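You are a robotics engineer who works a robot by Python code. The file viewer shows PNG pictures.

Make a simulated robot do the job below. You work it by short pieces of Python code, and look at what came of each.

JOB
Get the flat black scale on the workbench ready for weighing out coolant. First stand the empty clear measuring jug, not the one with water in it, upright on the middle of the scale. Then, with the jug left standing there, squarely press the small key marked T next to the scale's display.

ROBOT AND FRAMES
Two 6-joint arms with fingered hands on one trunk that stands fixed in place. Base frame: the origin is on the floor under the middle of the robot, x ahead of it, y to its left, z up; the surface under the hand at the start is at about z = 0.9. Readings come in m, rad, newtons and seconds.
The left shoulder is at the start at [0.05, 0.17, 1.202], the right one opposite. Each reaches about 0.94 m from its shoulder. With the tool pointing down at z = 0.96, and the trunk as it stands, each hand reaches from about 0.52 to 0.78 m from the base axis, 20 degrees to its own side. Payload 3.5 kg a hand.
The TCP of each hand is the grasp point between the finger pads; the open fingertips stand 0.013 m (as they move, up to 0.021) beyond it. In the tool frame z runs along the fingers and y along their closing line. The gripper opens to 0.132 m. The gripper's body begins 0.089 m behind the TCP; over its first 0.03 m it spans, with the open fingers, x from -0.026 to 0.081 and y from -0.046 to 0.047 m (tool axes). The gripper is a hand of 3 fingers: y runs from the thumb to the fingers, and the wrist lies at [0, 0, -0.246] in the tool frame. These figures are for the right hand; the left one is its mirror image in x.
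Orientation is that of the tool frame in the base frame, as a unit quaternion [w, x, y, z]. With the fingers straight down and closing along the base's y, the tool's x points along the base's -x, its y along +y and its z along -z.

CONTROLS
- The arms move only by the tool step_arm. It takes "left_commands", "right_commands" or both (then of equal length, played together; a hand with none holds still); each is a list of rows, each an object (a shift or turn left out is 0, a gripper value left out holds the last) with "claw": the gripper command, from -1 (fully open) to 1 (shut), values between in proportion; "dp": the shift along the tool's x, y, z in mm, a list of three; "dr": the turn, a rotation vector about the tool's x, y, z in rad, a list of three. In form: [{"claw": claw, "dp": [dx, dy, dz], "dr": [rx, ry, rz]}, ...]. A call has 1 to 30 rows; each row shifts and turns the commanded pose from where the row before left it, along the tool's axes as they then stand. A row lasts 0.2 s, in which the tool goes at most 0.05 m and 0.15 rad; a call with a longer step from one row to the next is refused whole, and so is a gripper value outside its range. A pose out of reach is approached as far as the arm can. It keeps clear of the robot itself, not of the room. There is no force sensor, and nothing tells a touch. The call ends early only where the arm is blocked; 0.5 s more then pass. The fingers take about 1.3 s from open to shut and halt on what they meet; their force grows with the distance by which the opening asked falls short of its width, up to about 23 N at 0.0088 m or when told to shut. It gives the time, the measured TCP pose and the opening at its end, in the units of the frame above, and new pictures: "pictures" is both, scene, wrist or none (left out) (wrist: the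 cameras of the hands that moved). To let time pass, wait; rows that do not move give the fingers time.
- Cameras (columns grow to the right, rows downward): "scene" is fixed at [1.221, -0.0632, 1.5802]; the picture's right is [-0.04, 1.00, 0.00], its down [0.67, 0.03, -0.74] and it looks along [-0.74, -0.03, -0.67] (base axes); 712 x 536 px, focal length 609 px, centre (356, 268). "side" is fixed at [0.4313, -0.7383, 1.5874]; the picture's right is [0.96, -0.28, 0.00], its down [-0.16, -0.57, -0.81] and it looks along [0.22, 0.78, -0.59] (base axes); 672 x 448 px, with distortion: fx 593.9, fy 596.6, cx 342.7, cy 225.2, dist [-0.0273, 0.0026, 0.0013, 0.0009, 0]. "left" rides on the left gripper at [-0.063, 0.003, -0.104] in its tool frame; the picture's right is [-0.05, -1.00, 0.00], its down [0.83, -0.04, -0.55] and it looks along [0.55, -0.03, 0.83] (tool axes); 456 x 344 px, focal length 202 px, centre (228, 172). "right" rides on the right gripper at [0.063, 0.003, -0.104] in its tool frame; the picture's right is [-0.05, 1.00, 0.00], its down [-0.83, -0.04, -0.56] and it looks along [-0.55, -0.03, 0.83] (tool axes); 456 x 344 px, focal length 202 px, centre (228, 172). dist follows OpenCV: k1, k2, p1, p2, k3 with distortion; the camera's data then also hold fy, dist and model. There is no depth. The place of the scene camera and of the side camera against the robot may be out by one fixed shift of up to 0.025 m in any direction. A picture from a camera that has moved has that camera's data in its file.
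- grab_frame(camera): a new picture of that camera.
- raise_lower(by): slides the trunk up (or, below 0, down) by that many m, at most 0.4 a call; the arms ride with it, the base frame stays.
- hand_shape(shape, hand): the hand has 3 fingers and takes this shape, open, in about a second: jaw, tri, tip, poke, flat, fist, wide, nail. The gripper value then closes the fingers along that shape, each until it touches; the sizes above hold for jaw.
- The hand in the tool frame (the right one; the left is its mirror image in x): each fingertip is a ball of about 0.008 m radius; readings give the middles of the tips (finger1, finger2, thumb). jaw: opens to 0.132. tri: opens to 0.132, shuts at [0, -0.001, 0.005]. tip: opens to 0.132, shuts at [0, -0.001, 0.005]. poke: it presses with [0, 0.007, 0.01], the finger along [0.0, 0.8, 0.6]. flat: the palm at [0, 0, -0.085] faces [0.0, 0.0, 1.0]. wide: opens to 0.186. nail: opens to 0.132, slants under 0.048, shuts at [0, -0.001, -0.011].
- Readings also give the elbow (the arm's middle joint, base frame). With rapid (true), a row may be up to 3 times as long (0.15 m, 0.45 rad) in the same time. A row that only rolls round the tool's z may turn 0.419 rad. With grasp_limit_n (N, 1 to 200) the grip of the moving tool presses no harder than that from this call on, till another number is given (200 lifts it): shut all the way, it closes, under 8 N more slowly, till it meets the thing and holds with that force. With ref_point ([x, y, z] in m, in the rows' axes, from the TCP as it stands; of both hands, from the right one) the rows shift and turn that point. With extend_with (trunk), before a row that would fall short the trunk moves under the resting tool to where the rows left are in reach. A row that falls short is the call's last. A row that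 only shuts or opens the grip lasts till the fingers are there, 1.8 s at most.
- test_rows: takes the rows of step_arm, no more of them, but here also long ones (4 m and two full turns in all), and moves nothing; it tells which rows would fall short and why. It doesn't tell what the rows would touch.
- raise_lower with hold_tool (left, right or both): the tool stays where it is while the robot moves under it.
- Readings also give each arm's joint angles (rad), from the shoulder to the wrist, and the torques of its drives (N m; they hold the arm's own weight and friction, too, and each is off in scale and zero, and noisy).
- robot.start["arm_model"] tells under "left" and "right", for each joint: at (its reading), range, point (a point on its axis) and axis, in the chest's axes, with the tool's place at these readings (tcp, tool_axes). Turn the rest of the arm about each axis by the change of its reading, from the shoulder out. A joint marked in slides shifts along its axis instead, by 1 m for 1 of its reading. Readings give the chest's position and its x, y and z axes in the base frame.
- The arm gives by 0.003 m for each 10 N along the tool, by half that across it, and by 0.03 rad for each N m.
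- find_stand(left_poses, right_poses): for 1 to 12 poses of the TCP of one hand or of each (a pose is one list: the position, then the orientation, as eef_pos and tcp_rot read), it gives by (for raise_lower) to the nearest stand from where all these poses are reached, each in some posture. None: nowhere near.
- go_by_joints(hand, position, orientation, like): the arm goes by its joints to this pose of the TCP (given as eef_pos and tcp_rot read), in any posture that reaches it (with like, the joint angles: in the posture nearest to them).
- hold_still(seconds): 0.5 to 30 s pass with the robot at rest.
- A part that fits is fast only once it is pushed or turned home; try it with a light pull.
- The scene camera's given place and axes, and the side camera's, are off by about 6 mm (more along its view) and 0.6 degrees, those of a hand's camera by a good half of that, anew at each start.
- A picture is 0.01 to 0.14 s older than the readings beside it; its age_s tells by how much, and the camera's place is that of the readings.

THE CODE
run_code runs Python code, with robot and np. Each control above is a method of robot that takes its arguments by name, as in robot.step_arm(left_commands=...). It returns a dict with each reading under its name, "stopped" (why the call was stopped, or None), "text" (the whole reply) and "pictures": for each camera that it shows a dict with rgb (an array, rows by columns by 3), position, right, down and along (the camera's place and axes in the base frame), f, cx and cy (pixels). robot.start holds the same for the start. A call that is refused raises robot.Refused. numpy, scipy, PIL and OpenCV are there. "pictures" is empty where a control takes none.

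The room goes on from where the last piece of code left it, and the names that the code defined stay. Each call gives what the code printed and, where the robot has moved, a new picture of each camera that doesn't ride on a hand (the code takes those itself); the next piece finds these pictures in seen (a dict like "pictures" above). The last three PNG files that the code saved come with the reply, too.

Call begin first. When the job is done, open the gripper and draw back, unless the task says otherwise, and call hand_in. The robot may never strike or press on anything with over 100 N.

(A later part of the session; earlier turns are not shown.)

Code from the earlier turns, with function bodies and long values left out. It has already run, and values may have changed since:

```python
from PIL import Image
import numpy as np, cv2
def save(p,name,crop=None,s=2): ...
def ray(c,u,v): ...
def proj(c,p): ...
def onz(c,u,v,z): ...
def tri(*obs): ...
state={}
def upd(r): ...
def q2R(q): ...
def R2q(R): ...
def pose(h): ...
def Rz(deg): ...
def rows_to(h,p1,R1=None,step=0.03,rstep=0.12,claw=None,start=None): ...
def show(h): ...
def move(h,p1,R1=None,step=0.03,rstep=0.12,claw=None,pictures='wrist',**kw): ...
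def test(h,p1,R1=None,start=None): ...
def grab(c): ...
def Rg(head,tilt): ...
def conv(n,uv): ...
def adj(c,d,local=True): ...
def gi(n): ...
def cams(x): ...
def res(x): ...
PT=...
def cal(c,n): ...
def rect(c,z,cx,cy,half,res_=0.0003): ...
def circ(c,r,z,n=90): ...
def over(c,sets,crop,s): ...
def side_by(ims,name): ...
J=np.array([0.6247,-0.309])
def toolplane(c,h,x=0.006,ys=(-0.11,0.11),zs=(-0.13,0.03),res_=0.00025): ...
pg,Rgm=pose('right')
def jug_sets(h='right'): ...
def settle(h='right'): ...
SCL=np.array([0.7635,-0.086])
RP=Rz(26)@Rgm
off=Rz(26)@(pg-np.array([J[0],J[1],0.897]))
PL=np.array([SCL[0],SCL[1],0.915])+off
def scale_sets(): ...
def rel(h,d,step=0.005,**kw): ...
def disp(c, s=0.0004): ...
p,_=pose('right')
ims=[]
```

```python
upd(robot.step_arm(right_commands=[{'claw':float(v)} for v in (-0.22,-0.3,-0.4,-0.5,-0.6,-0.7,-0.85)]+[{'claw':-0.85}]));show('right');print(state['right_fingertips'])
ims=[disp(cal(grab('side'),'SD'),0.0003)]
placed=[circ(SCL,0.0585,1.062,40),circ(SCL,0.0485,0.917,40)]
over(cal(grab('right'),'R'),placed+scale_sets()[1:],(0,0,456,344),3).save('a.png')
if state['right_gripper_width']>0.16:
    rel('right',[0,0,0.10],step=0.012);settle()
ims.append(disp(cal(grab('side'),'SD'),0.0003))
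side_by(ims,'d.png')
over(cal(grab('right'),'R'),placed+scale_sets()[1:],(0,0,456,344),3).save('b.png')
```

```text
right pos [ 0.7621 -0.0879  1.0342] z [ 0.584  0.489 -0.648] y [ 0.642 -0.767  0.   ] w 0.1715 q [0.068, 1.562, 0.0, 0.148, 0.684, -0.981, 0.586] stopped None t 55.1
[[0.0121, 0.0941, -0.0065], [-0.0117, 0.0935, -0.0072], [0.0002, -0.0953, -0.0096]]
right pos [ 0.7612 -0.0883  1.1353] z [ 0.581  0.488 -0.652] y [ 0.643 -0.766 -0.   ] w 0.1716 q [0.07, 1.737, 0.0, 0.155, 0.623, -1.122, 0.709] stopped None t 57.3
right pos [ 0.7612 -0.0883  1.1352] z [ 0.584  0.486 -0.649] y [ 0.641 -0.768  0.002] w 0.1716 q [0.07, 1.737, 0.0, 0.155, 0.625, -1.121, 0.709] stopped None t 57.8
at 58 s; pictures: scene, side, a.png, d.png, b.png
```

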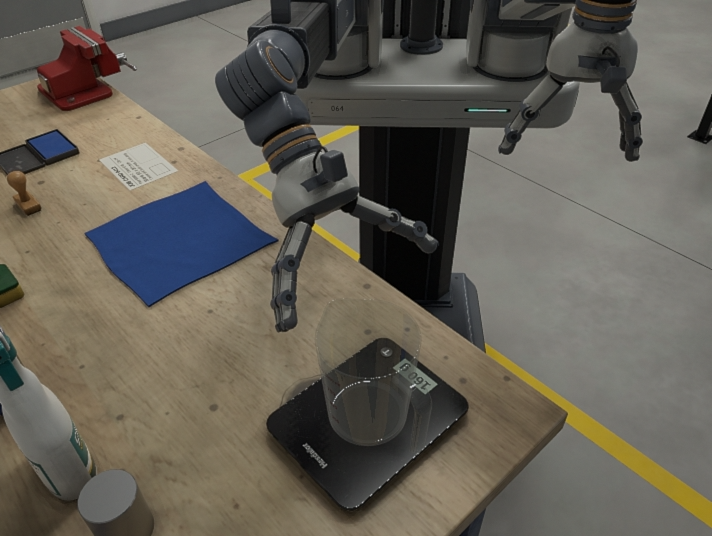

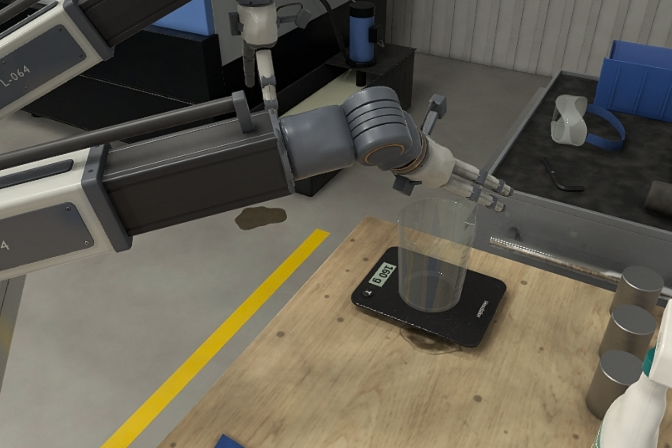

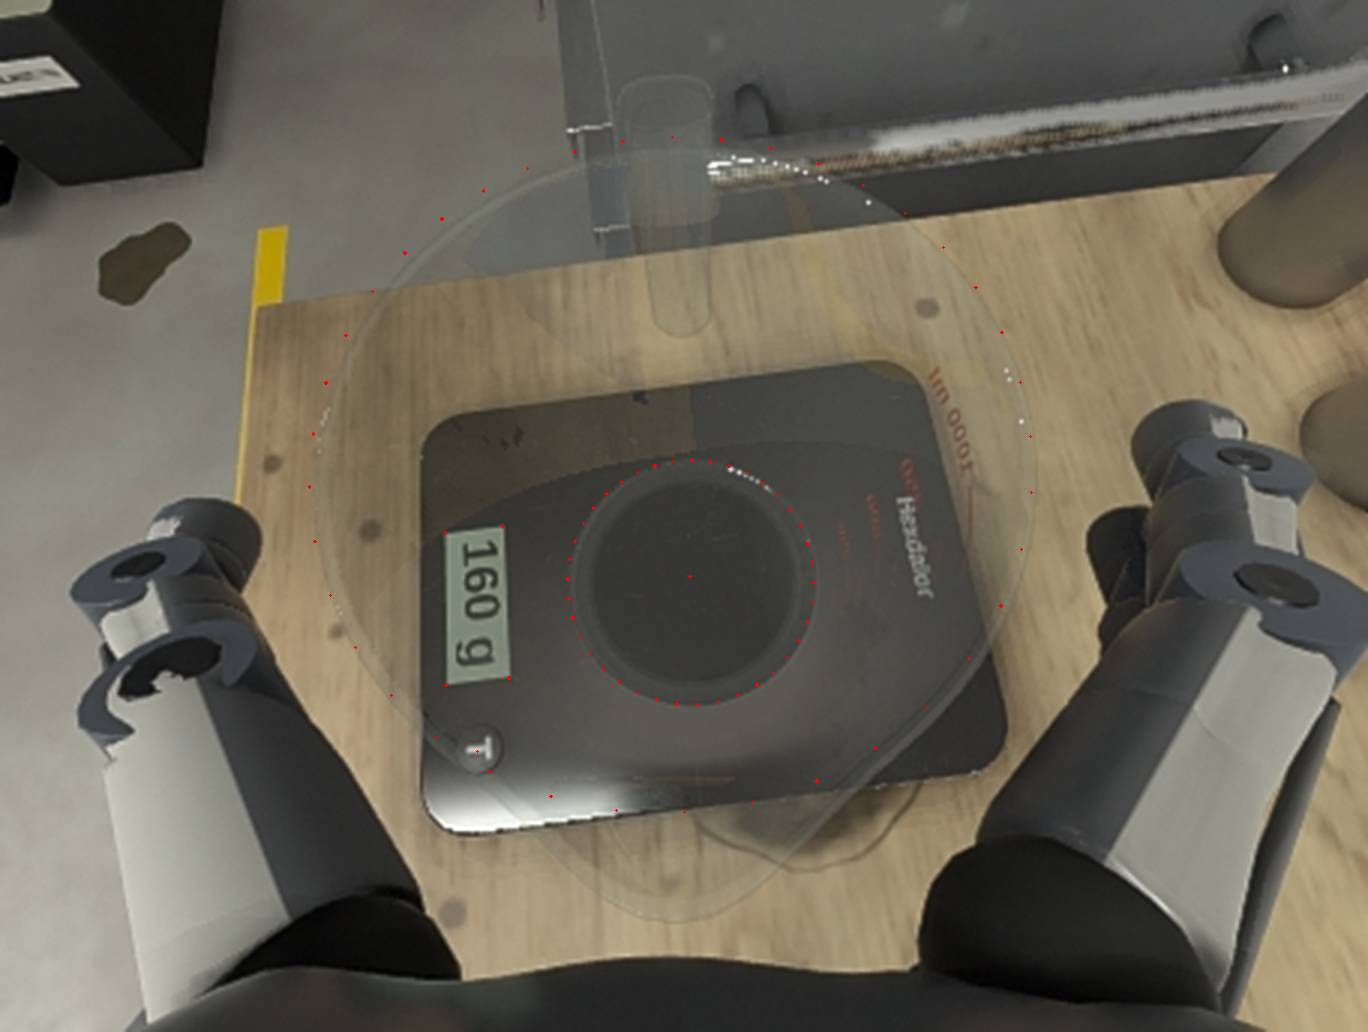

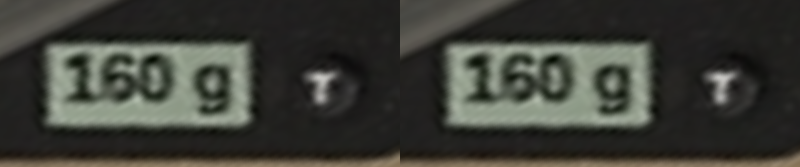

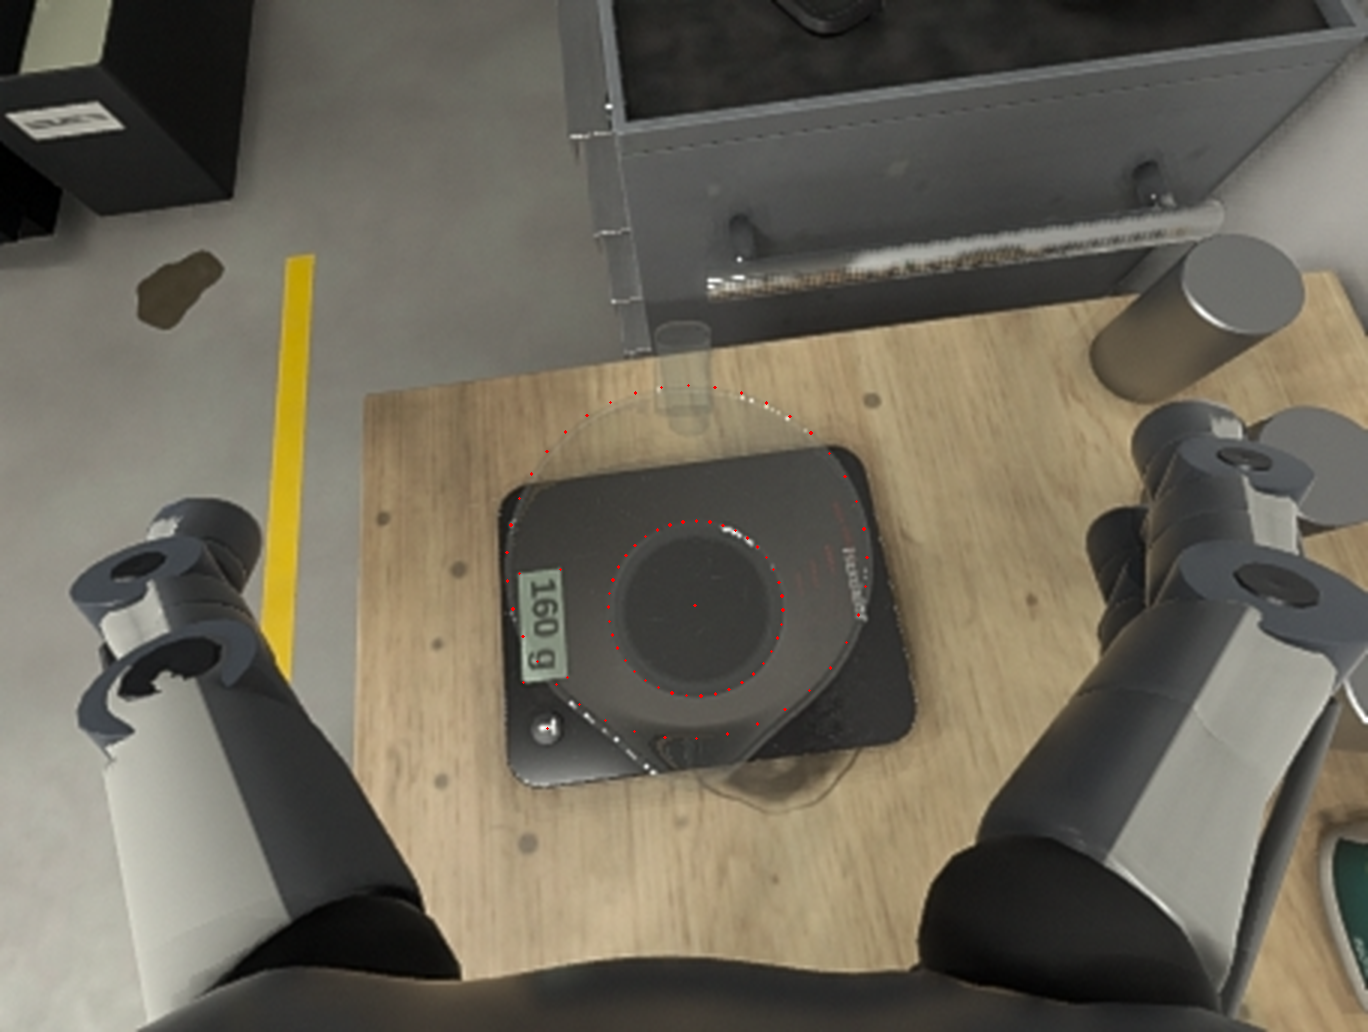

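```python
r=move('right',[0.68,-0.16,1.17],Rg(0,45),step=0.02,rstep=0.1)
upd(robot.step_arm(right_commands=[{'claw':-1}],grasp_limit_n=200))
r=upd(robot.hand_shape(shape='poke',hand='right'));print(r['text'])
settle();print(state['right_fingertips'])
toolplane(cal(grab('scene'),'SC'),'right',x=0.012,res_=0.0002).save('a.png')
save(grab('right'),'b.png',s=3)
save(grab('side'),'c.png',crop=(300,100,480,280),s=5)
```

```text
right pos [ 0.6804 -0.16    1.1688] z [ 0.709  0.    -0.705] y [-0.003 -1.    -0.003] w 0.1716 q [-0.021, 1.876, 0.0, 0.056, -0.014, -1.086, 1.599] stopped None t 60.4
clock: 62.6
left_eef_pos: [0.551, 0.1541, 1.1867]
left_tcp_rot: [-0.002, 0.0, 1.0, 0.0]
left_gripper_width: 0.1323
left_shape: jaw
left_fingertips: [[-0.012, 0.0738, 0.0055], [0.0121, 0.074, 0.0047], [0.0001, -0.0754, 0.0032]]
left_joint angles: [-0.031, 2.004, 0.0, 0.131, 0.0, -2.005, 1.604]
left_joint torques: [0.49, 13.88, -0.68, 10.52, -0.16, -0.1, -0.09]
left_elbow: [0.4595, 0.1538, 1.3921]
right_eef_pos: [0.6808, -0.16, 1.169]
right_tcp_rot: [-0.001, 0.923, -0.002, 0.384]
right_gripper_width: 0.0
right_shape: poke
right_fingertips: [[0.0118, 0.0157, -0.0179], [-0.0121, 0.0165, -0.0181], [-0.0004, 0.0273, -0.0145]]
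right_joint angles: [-0.021, 1.876, 0.0, 0.056, -0.014, -1.086, 1.599]
right_joint torques: [0.56, 7.63, 0.29, 5.21, -0.01, 0.55, 0.02]
right_elbow: [0.4094, -0.1621, 1.3139]
trunk travel left (down, up): [-0.687, 0.023]
chest position: [0.0016, 0.0002, 1.2011]
chest axes: [[1.0, 0.0, -0.0009], [0.0, 1.0, 0.0], [0.0009, 0.0, 1.0]]
right pos [ 0.6808 -0.16    1.1689] z [ 0.709  0.    -0.705] y [-0.003 -1.    -0.003] w 0.0 q [-0.021, 1.876, 0.0, 0.056, -0.014, -1.086, 1.599] stopped None t 63.1
[[0.0113, 0.0173, -0.02], [-0.0122, 0.0188, -0.02], [0.0002, 0.0265, -0.0175]]
at 63 s; pictures: scene, side, a.png, b.png, c.png
```

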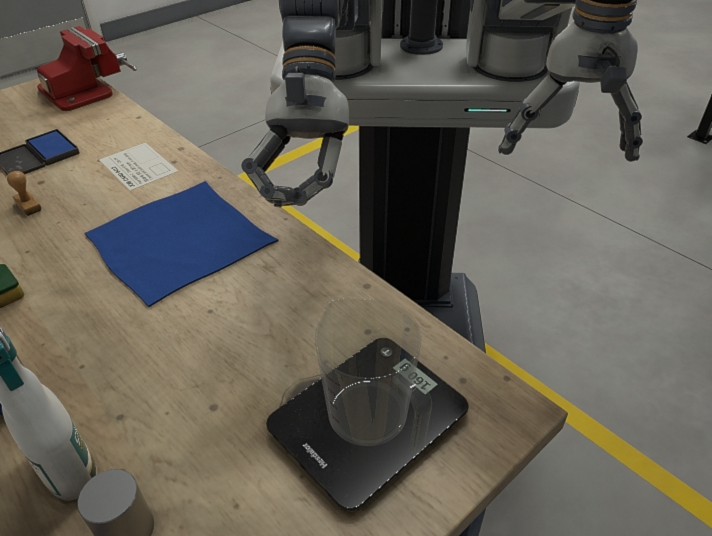

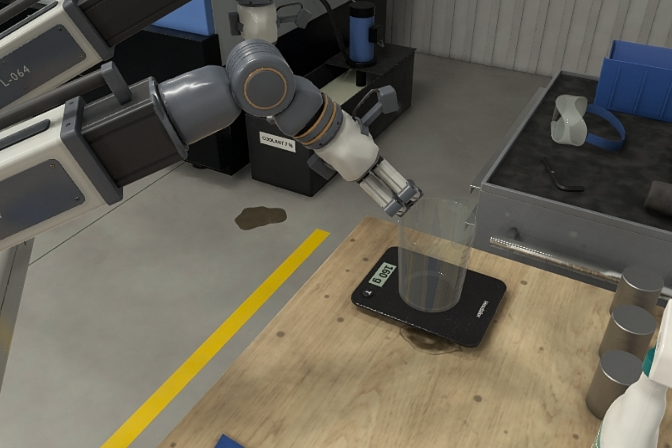

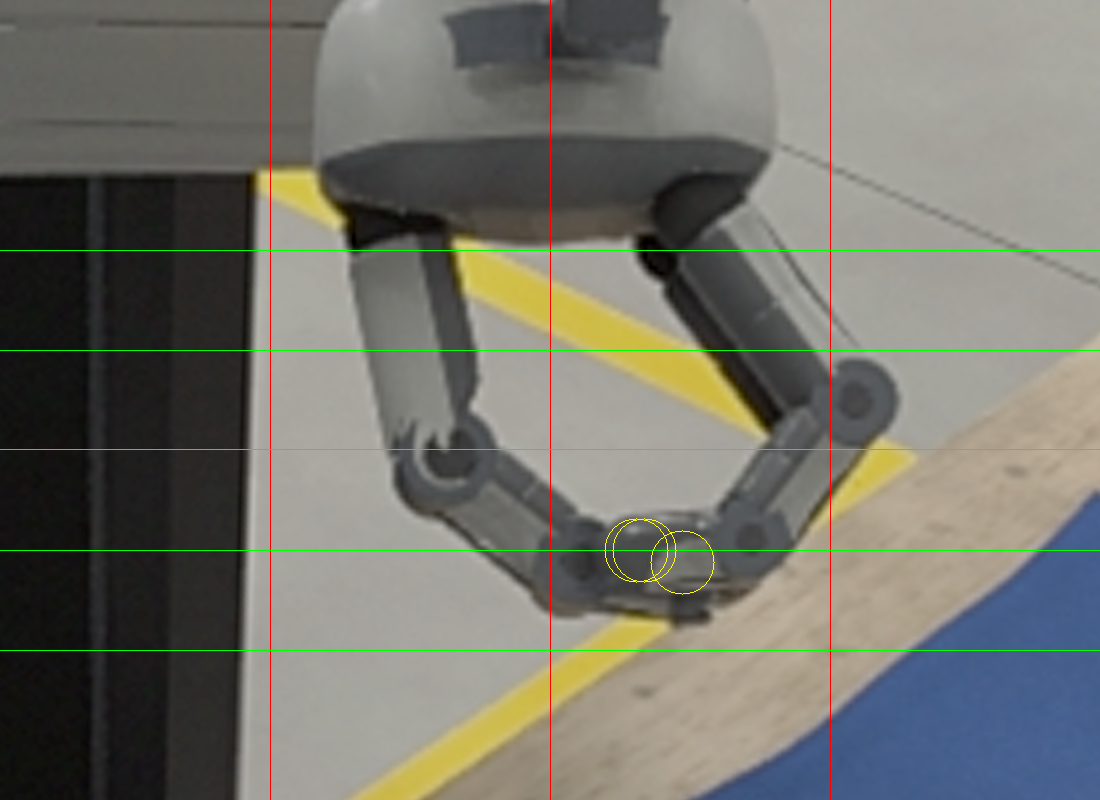

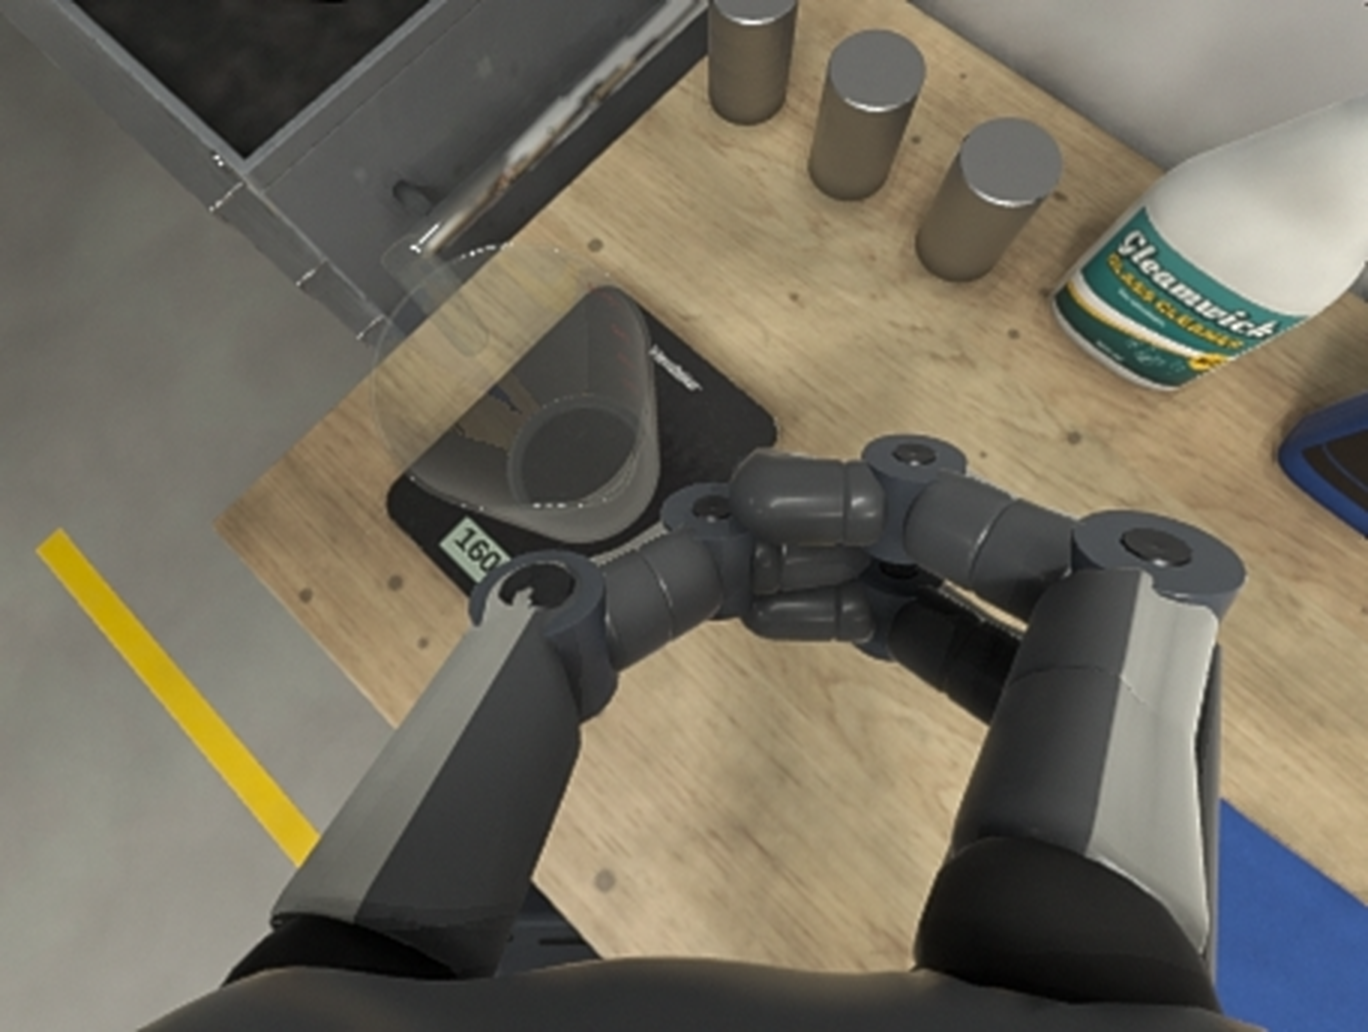

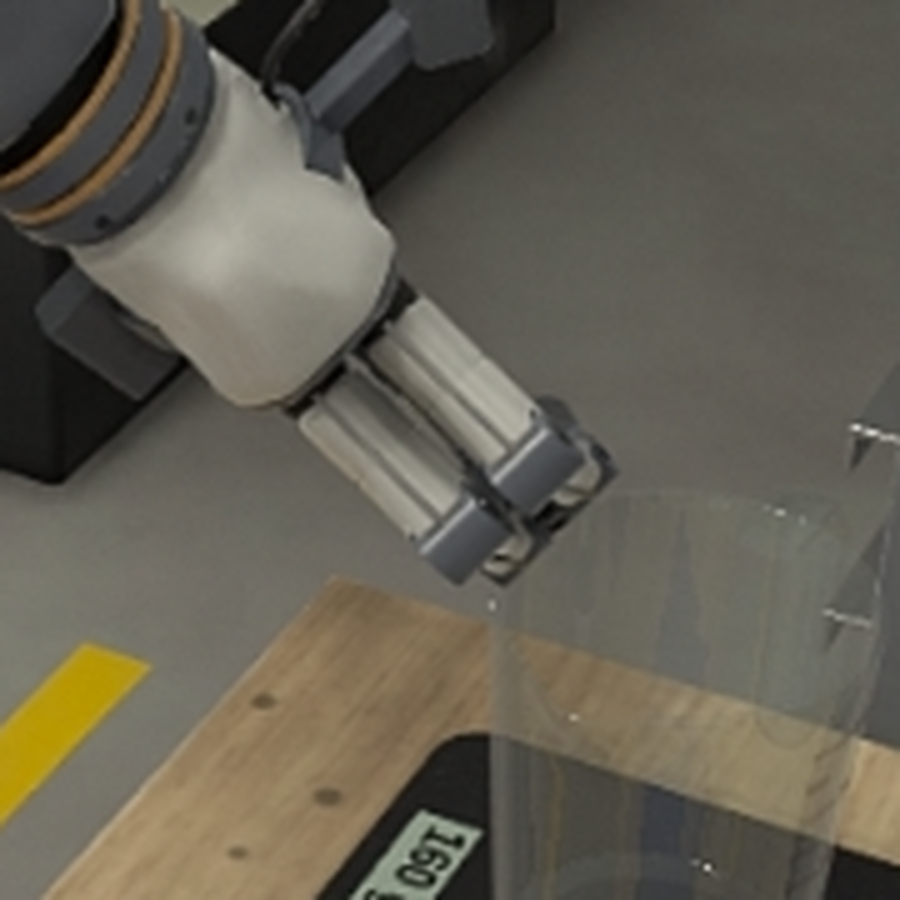

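```python
upd(robot.hold_still(seconds=1.5));print(state['right_fingertips'])
upd(robot.step_arm(right_commands=[{'claw':-1},{},{},{},{}]));show('right');print(state['right_fingertips'])
toolplane(cal(grab('scene'),'SC'),'right',x=0.012,res_=0.0002).save('a.png')
save(grab('right'),'b.png',s=3)
```

```text
[[0.0113, 0.0173, -0.02], [-0.0122, 0.0188, -0.02], [0.0002, 0.0265, -0.0175]]
right pos [ 0.6808 -0.16    1.1689] z [ 0.709  0.    -0.705] y [-0.003 -1.    -0.003] w 0.0 q [-0.021, 1.876, 0.0, 0.056, -0.014, -1.086, 1.599] stopped None t 65.9
[[0.0113, 0.0173, -0.02], [-0.0122, 0.0188, -0.02], [0.0002, 0.0265, -0.0175]]
at 66 s; pictures: scene, side, a.png, b.png
```

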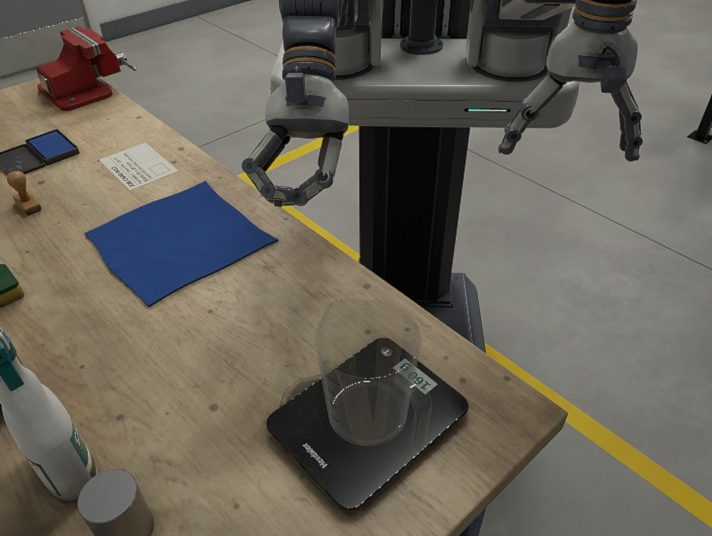

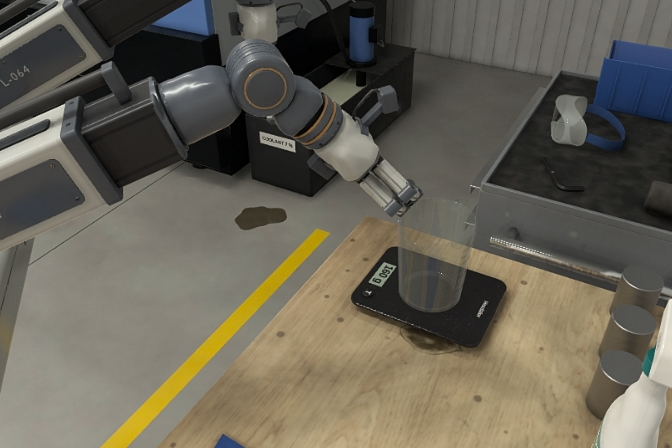

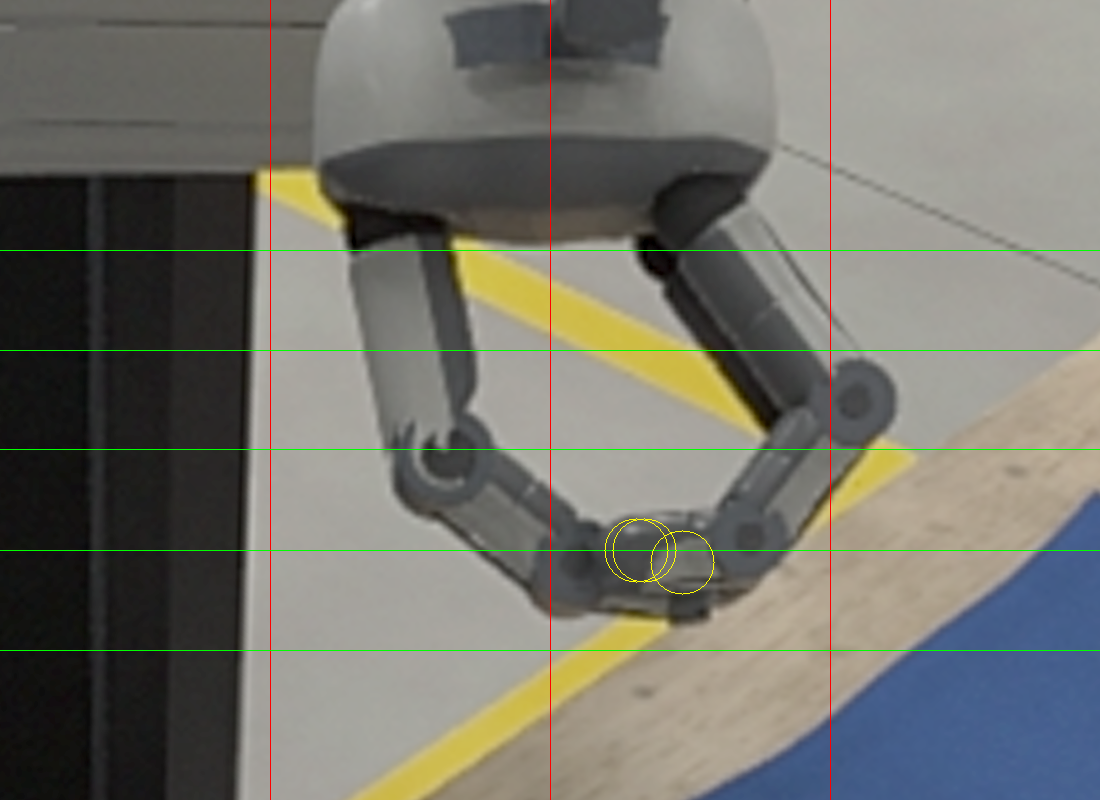

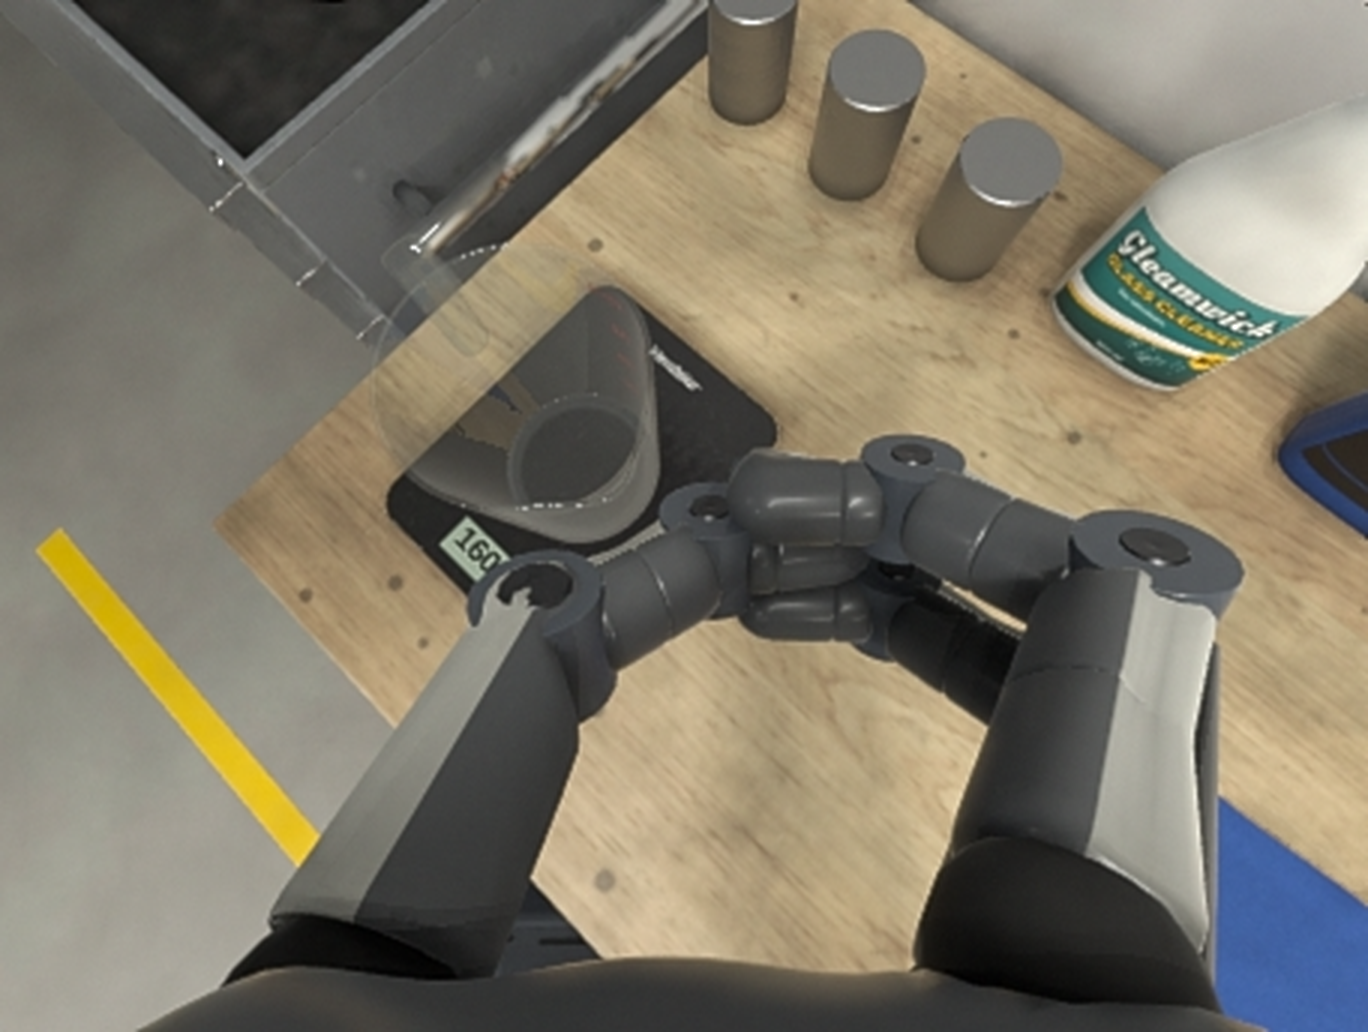

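```python
upd(robot.hand_shape(shape='jaw',hand='right'));upd(robot.hold_still(seconds=0.5));print(state['right_fingertips'])
upd(robot.hand_shape(shape='poke',hand='right'));print(state['right_fingertips']);upd(robot.hold_still(seconds=1));print(state['right_fingertips'])
toolplane(cal(grab('scene'),'SC'),'right',x=0.012,res_=0.0002).save('a.png')
save(grab('right'),'b.png',s=3)
```

```text
[[0.012, 0.0733, 0.0064], [-0.0122, 0.0743, 0.0052], [-0.0009, -0.0744, 0.004]]
[[0.0125, 0.0145, -0.018], [-0.0122, 0.0142, -0.0173], [-0.0008, 0.0269, -0.014]]
[[0.0117, 0.0152, -0.0196], [-0.0113, 0.0146, -0.02], [-0.0007, 0.0272, -0.0165]]
at 70 s; pictures: scene, side, a.png, b.png
```

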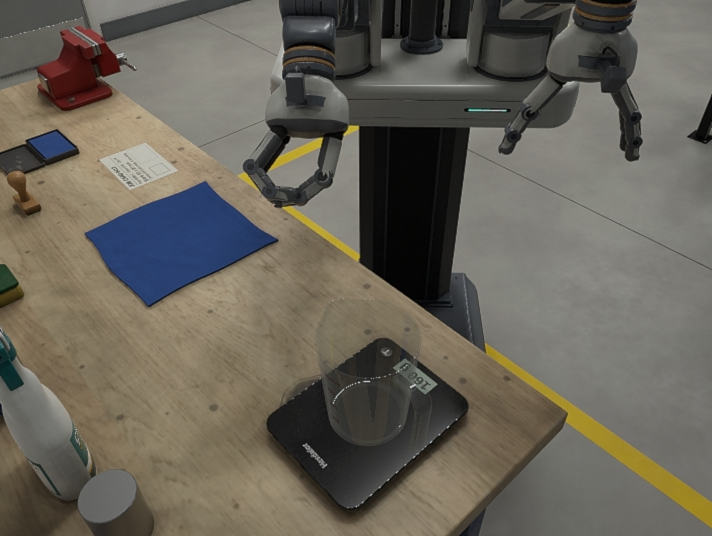

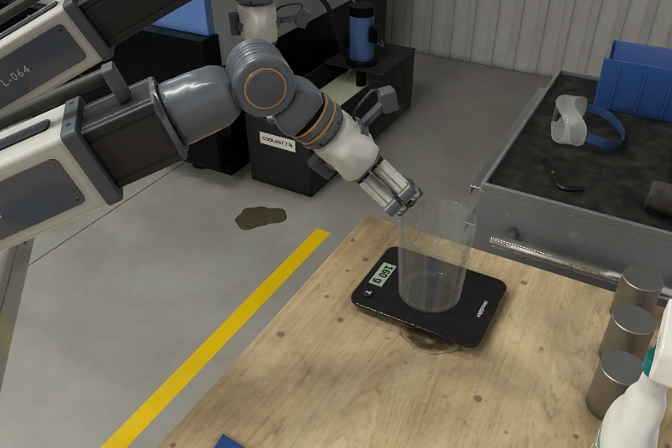

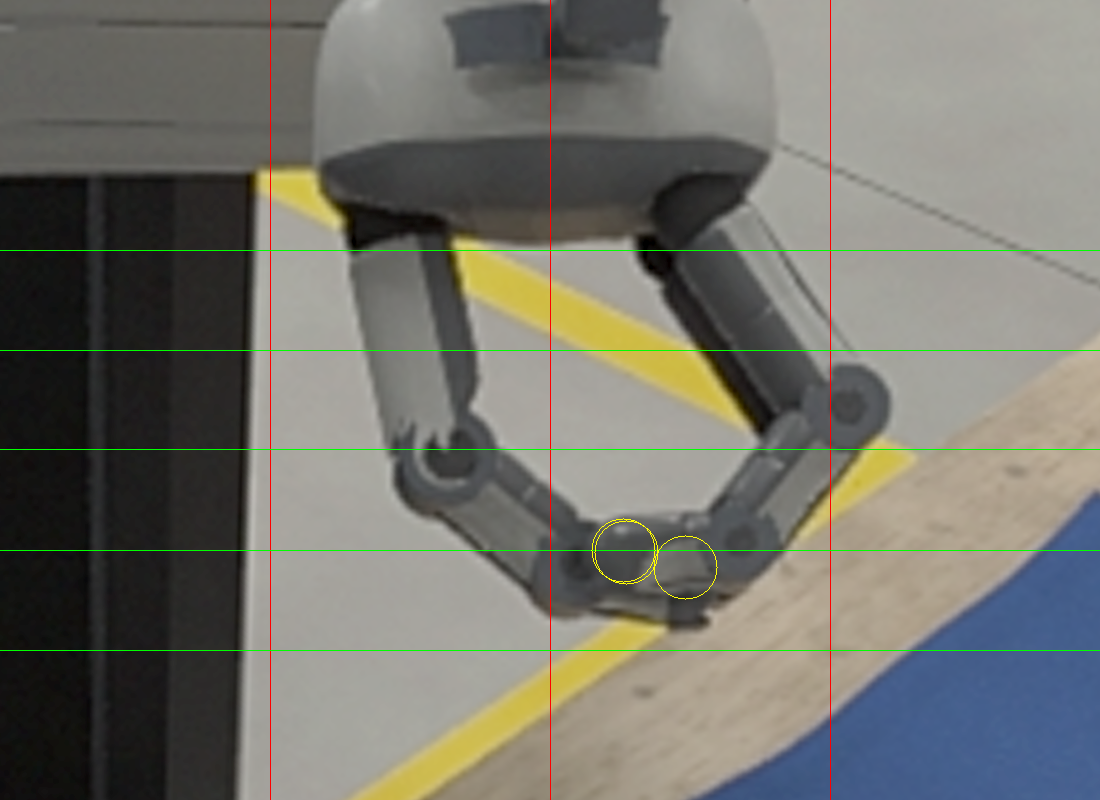

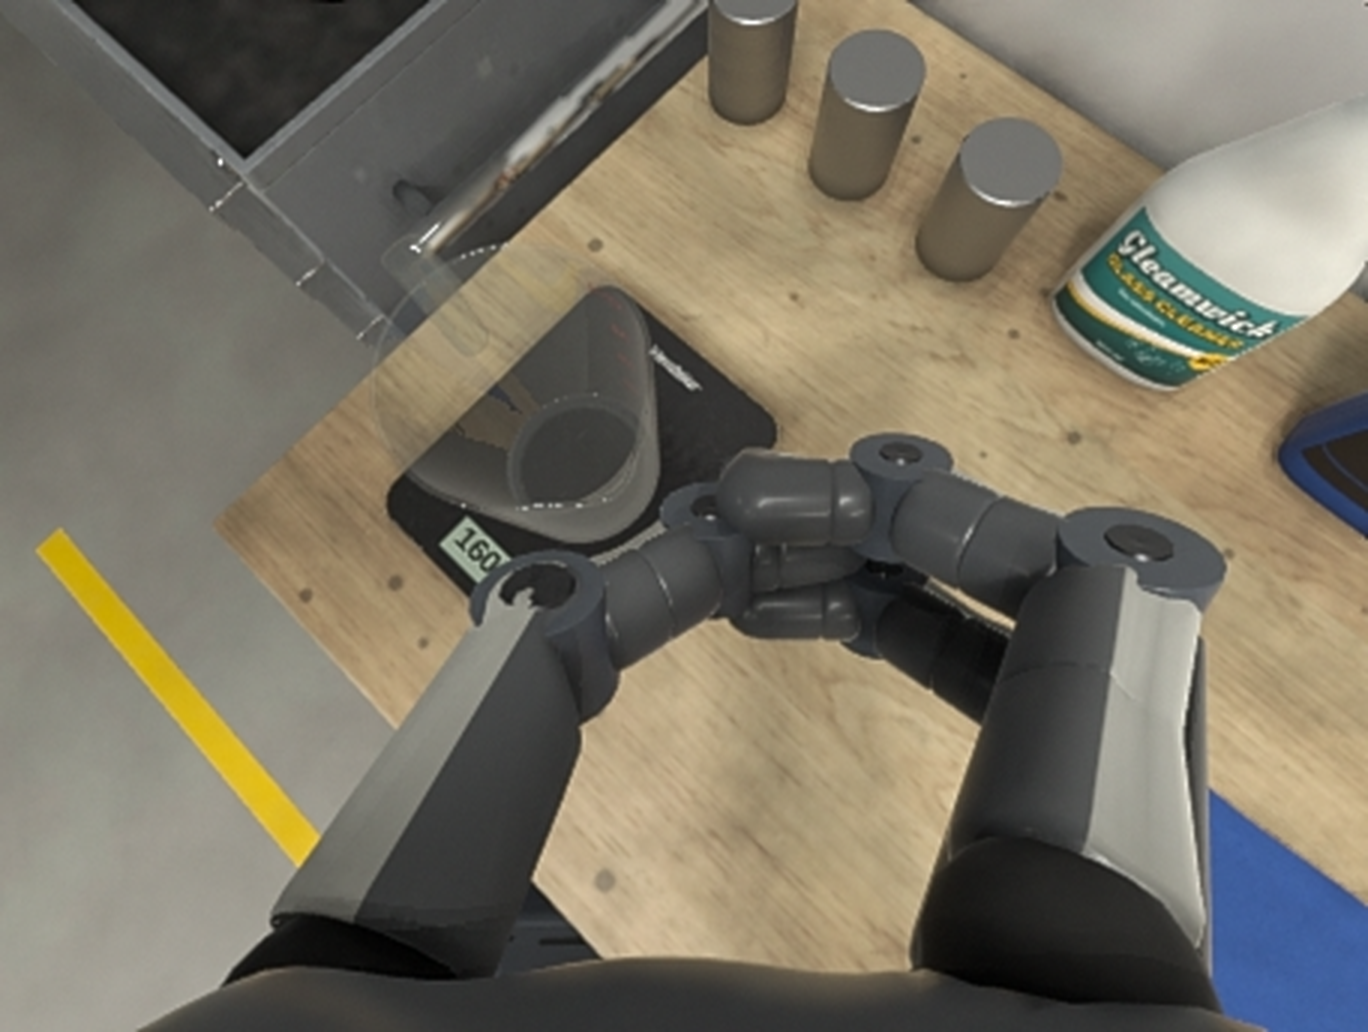

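```python
upd(robot.step_arm(right_commands=[{'claw':1},{},{}]));print('shut',state['right_fingertips'])
a=toolplane(cal(grab('scene'),'SC'),'right',x=0.012)
upd(robot.step_arm(right_commands=[{'claw':-1},{},{}]));print('open',state['right_fingertips'])
upd(robot.hand_shape(shape='poke',hand='left'));print('left',state['left_fingertips']);upd(robot.hold_still(seconds=1));print(state['left_fingertips'])
b=toolplane(cal(grab('scene'),'SC'),'left',x=0.0)
side_by([a,b],'a.png')
```

```text
shut [[0.0117, 0.0152, -0.0196], [-0.0113, 0.0146, -0.02], [-0.0007, 0.0272, -0.0165]]
open [[0.0117, 0.0152, -0.0196], [-0.0113, 0.0146, -0.02], [-0.0007, 0.0272, -0.0165]]
left [[-0.0125, 0.0151, -0.0183], [0.0118, 0.0153, -0.0175], [-0.0001, 0.0263, -0.0141]]
[[-0.0126, 0.0161, -0.0203], [0.0119, 0.0159, -0.0192], [-0.0002, 0.0275, -0.0167]]
at 79 s; pictures: scene, side, a.png
```

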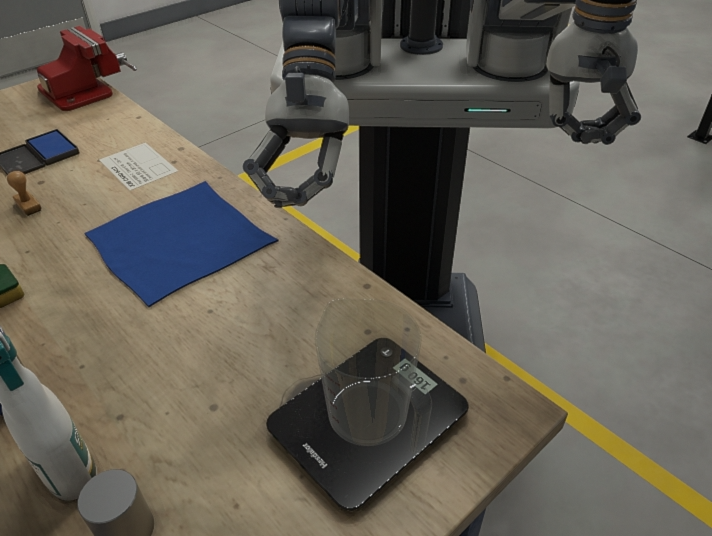

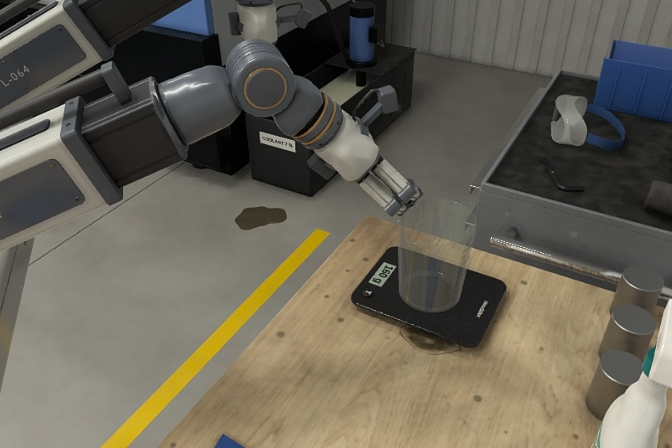

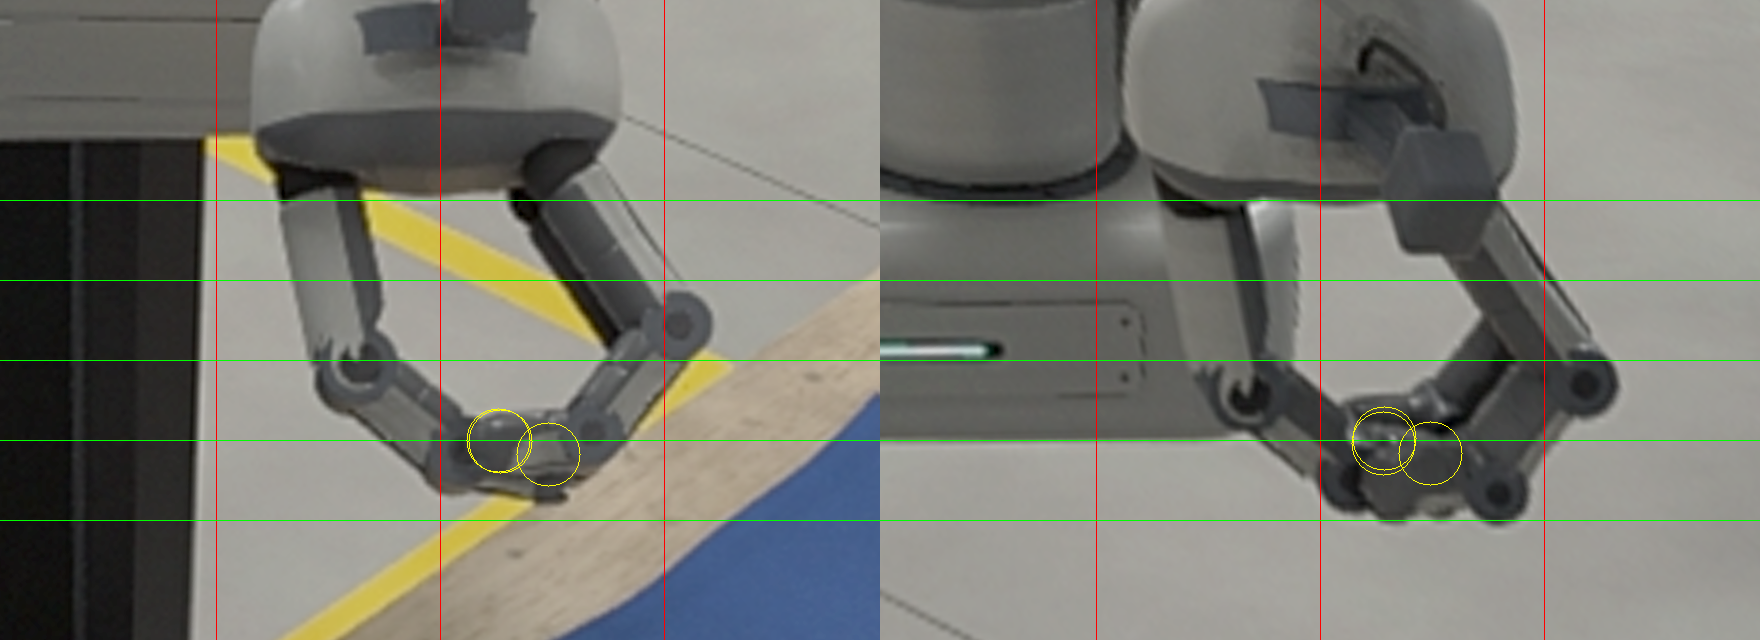

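```python
upd(robot.hand_shape(shape='jaw',hand='left'))
upd(robot.hand_shape(shape='jaw',hand='right'));upd(robot.hold_still(seconds=0.5));print(state['right_fingertips'],state['left_fingertips'])
def Rk(head,t):
    u=np.array([np.cos(np.radians(head)),np.sin(np.radians(head)),0]);Z=np.array([0,0,1.]);t=np.radians(t)
    y=u*np.cos(t)+Z*np.sin(t);z=u*np.sin(t)-Z*np.cos(t);return np.stack([np.cross(y,z),y,z],1)
KEY=PT['key'].copy()
RK=Rk(163,13)
TH=np.array([0,-0.075,0.004])
KP=KEY+[0,0,0.008]-RK@TH
print(KP)
print(robot.find_stand(right_poses=[list(KP)+R2q(RK),list(KP+[0,0,0.05])+R2q(RK),list(KP+[-0.05,0,0.08])+R2q(RK)])['text'])
W=np.array([0.54,-0.15,1.10])
move('right',[0.58,-0.16,1.15],Rk(-90,0),step=0.02,rstep=0.1)
move('right',W,Rk(0,0))
move('right',W,Rk(90,0))
test('right',W,Rk(163,0))
```

```text
[[0.0121, 0.0738, 0.0048], [-0.0125, 0.0733, 0.0044], [-0.0002, -0.0742, 0.0044]] [[-0.0125, 0.0739, 0.0045], [0.0115, 0.0738, 0.0042], [-0.0005, -0.0747, 0.0042]]
[ 0.59451289 -0.04304554  0.94548537]
by: 0.0
right pos [ 0.5797 -0.16    1.1495] z [-0.004  0.006 -1.   ] y [ 0.002 -1.    -0.006] w 0.1317 q [-0.016, 1.927, 0.0, 0.145, 0.005, -1.93, 1.587] stopped None t 83.3
right pos [ 0.5388 -0.1525  1.1021] z [-0.001 -0.001 -1.   ] y [ 1.     0.003 -0.001] w 0.1317 q [-0.038, 1.864, 0.0, 0.089, -0.002, -1.862, 0.035] stopped None t 86.5
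right pos [ 0.5399 -0.149   1.0989] z [ 0.    -0.002 -1.   ] y [ 0.     1.    -0.002] w 0.1317 q [-0.045, 1.859, 0.0, 0.091, -0.002, -1.857, -1.524] stopped None t 89.7
every row is in reach
right fingertips at the last pose, as now bent (base frame): [[0.467, -0.139, 1.096], [0.474, -0.116, 1.096], [0.613, -0.171, 1.097]]
at 90 s; pictures: scene, side
```

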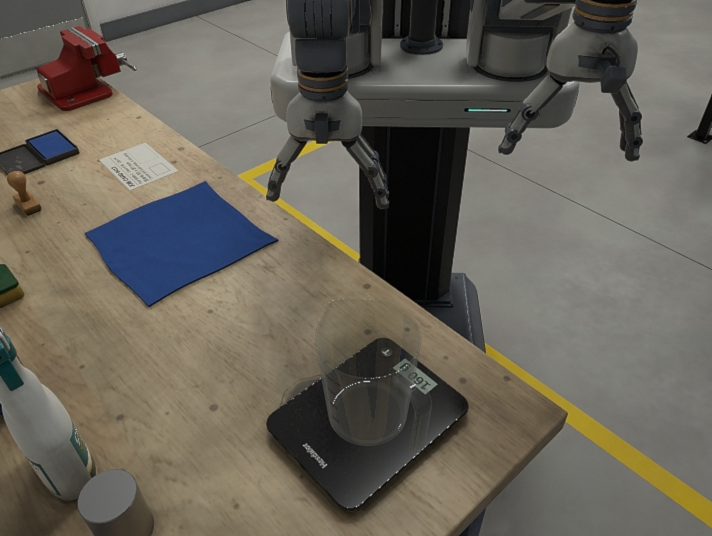

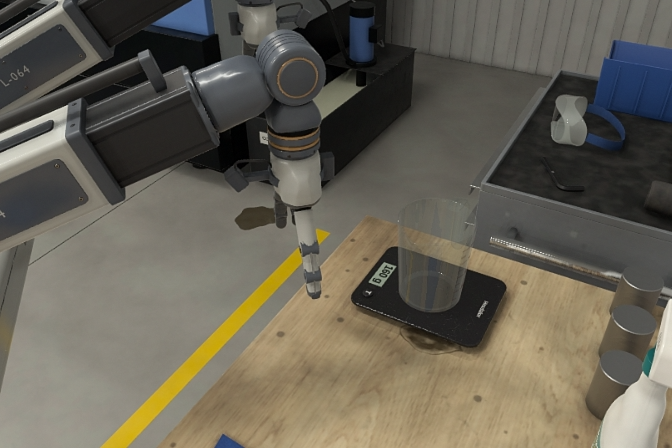

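```python
u=np.array([np.cos(np.radians(163)),np.sin(np.radians(163)),0])
move('right',[0.54,-0.10,1.05],Rk(163,0))
A=KP+0.04*u+[0,0,0.05]
test('right',A,RK)
move('right',A,RK,step=0.015,rstep=0.06);settle()
test('right',KP-[0,0,0.005],RK)
def thumb():
    p,R_=pose('right');return p+R_@np.array(state['right_fingertips'][2])
def look():
    T=thumb();print('thumb',T.round(4),'rel key',(T-KEY).round(4),state['right_fingertips'][2])
    S=[circ(KEY,0.0085,KEY[2],12),np.array([KEY]),np.array([T]),np.array([[T[0],T[1],KEY[2]]])]
    w=cal(grab('right'),'R');sc=cal(grab('scene'),'SC');sd=cal(grab('side'),'SD')
    over(w,S,(0,0,456,344),3).save('a.png')
    side_by([over(sc,S,(345,280,445,400),6),over(sd,S,(320,220,420,340),6)],'b.png')
    return w,sc,sd
_=look()
```

```text
right pos [ 0.542  -0.0986  1.0514] z [-0.002 -0.007 -1.   ] y [-0.957  0.29   0.   ] w 0.1317 q [-0.145, 1.765, 0.0, 0.086, -0.005, -1.766, -2.705] stopped None t 92.4
every row is in reach
right fingertips at the last pose, as now bent (base frame): [[0.482, -0.022, 1.008], [0.489, 0.001, 1.008], [0.625, -0.053, 0.976]]
right pos [ 0.5552 -0.0317  0.9965] z [-0.212  0.073 -0.975] y [-0.931  0.287  0.224] w 0.1317 q [-0.213, 1.634, 0.0, 0.15, 0.119, -1.826, -2.609] stopped None t 94.1
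right pos [ 0.5552 -0.032   0.9965] z [-0.21   0.074 -0.975] y [-0.932  0.287  0.223] w 0.1317 q [-0.213, 1.634, 0.0, 0.15, 0.12, -1.824, -2.611] stopped None t 94.6
every row is in reach
right fingertips at the last pose, as now bent (base frame): [[0.521, -0.033, 0.952], [0.528, -0.01, 0.952], [0.664, -0.064, 0.92]]
thumb [ 0.6235 -0.0528  0.9757] rel key [-0.0401  0.0114  0.059 ] [-0.0002, -0.0742, 0.0044]
at 95 s; pictures: scene, side, a.png, b.png
```

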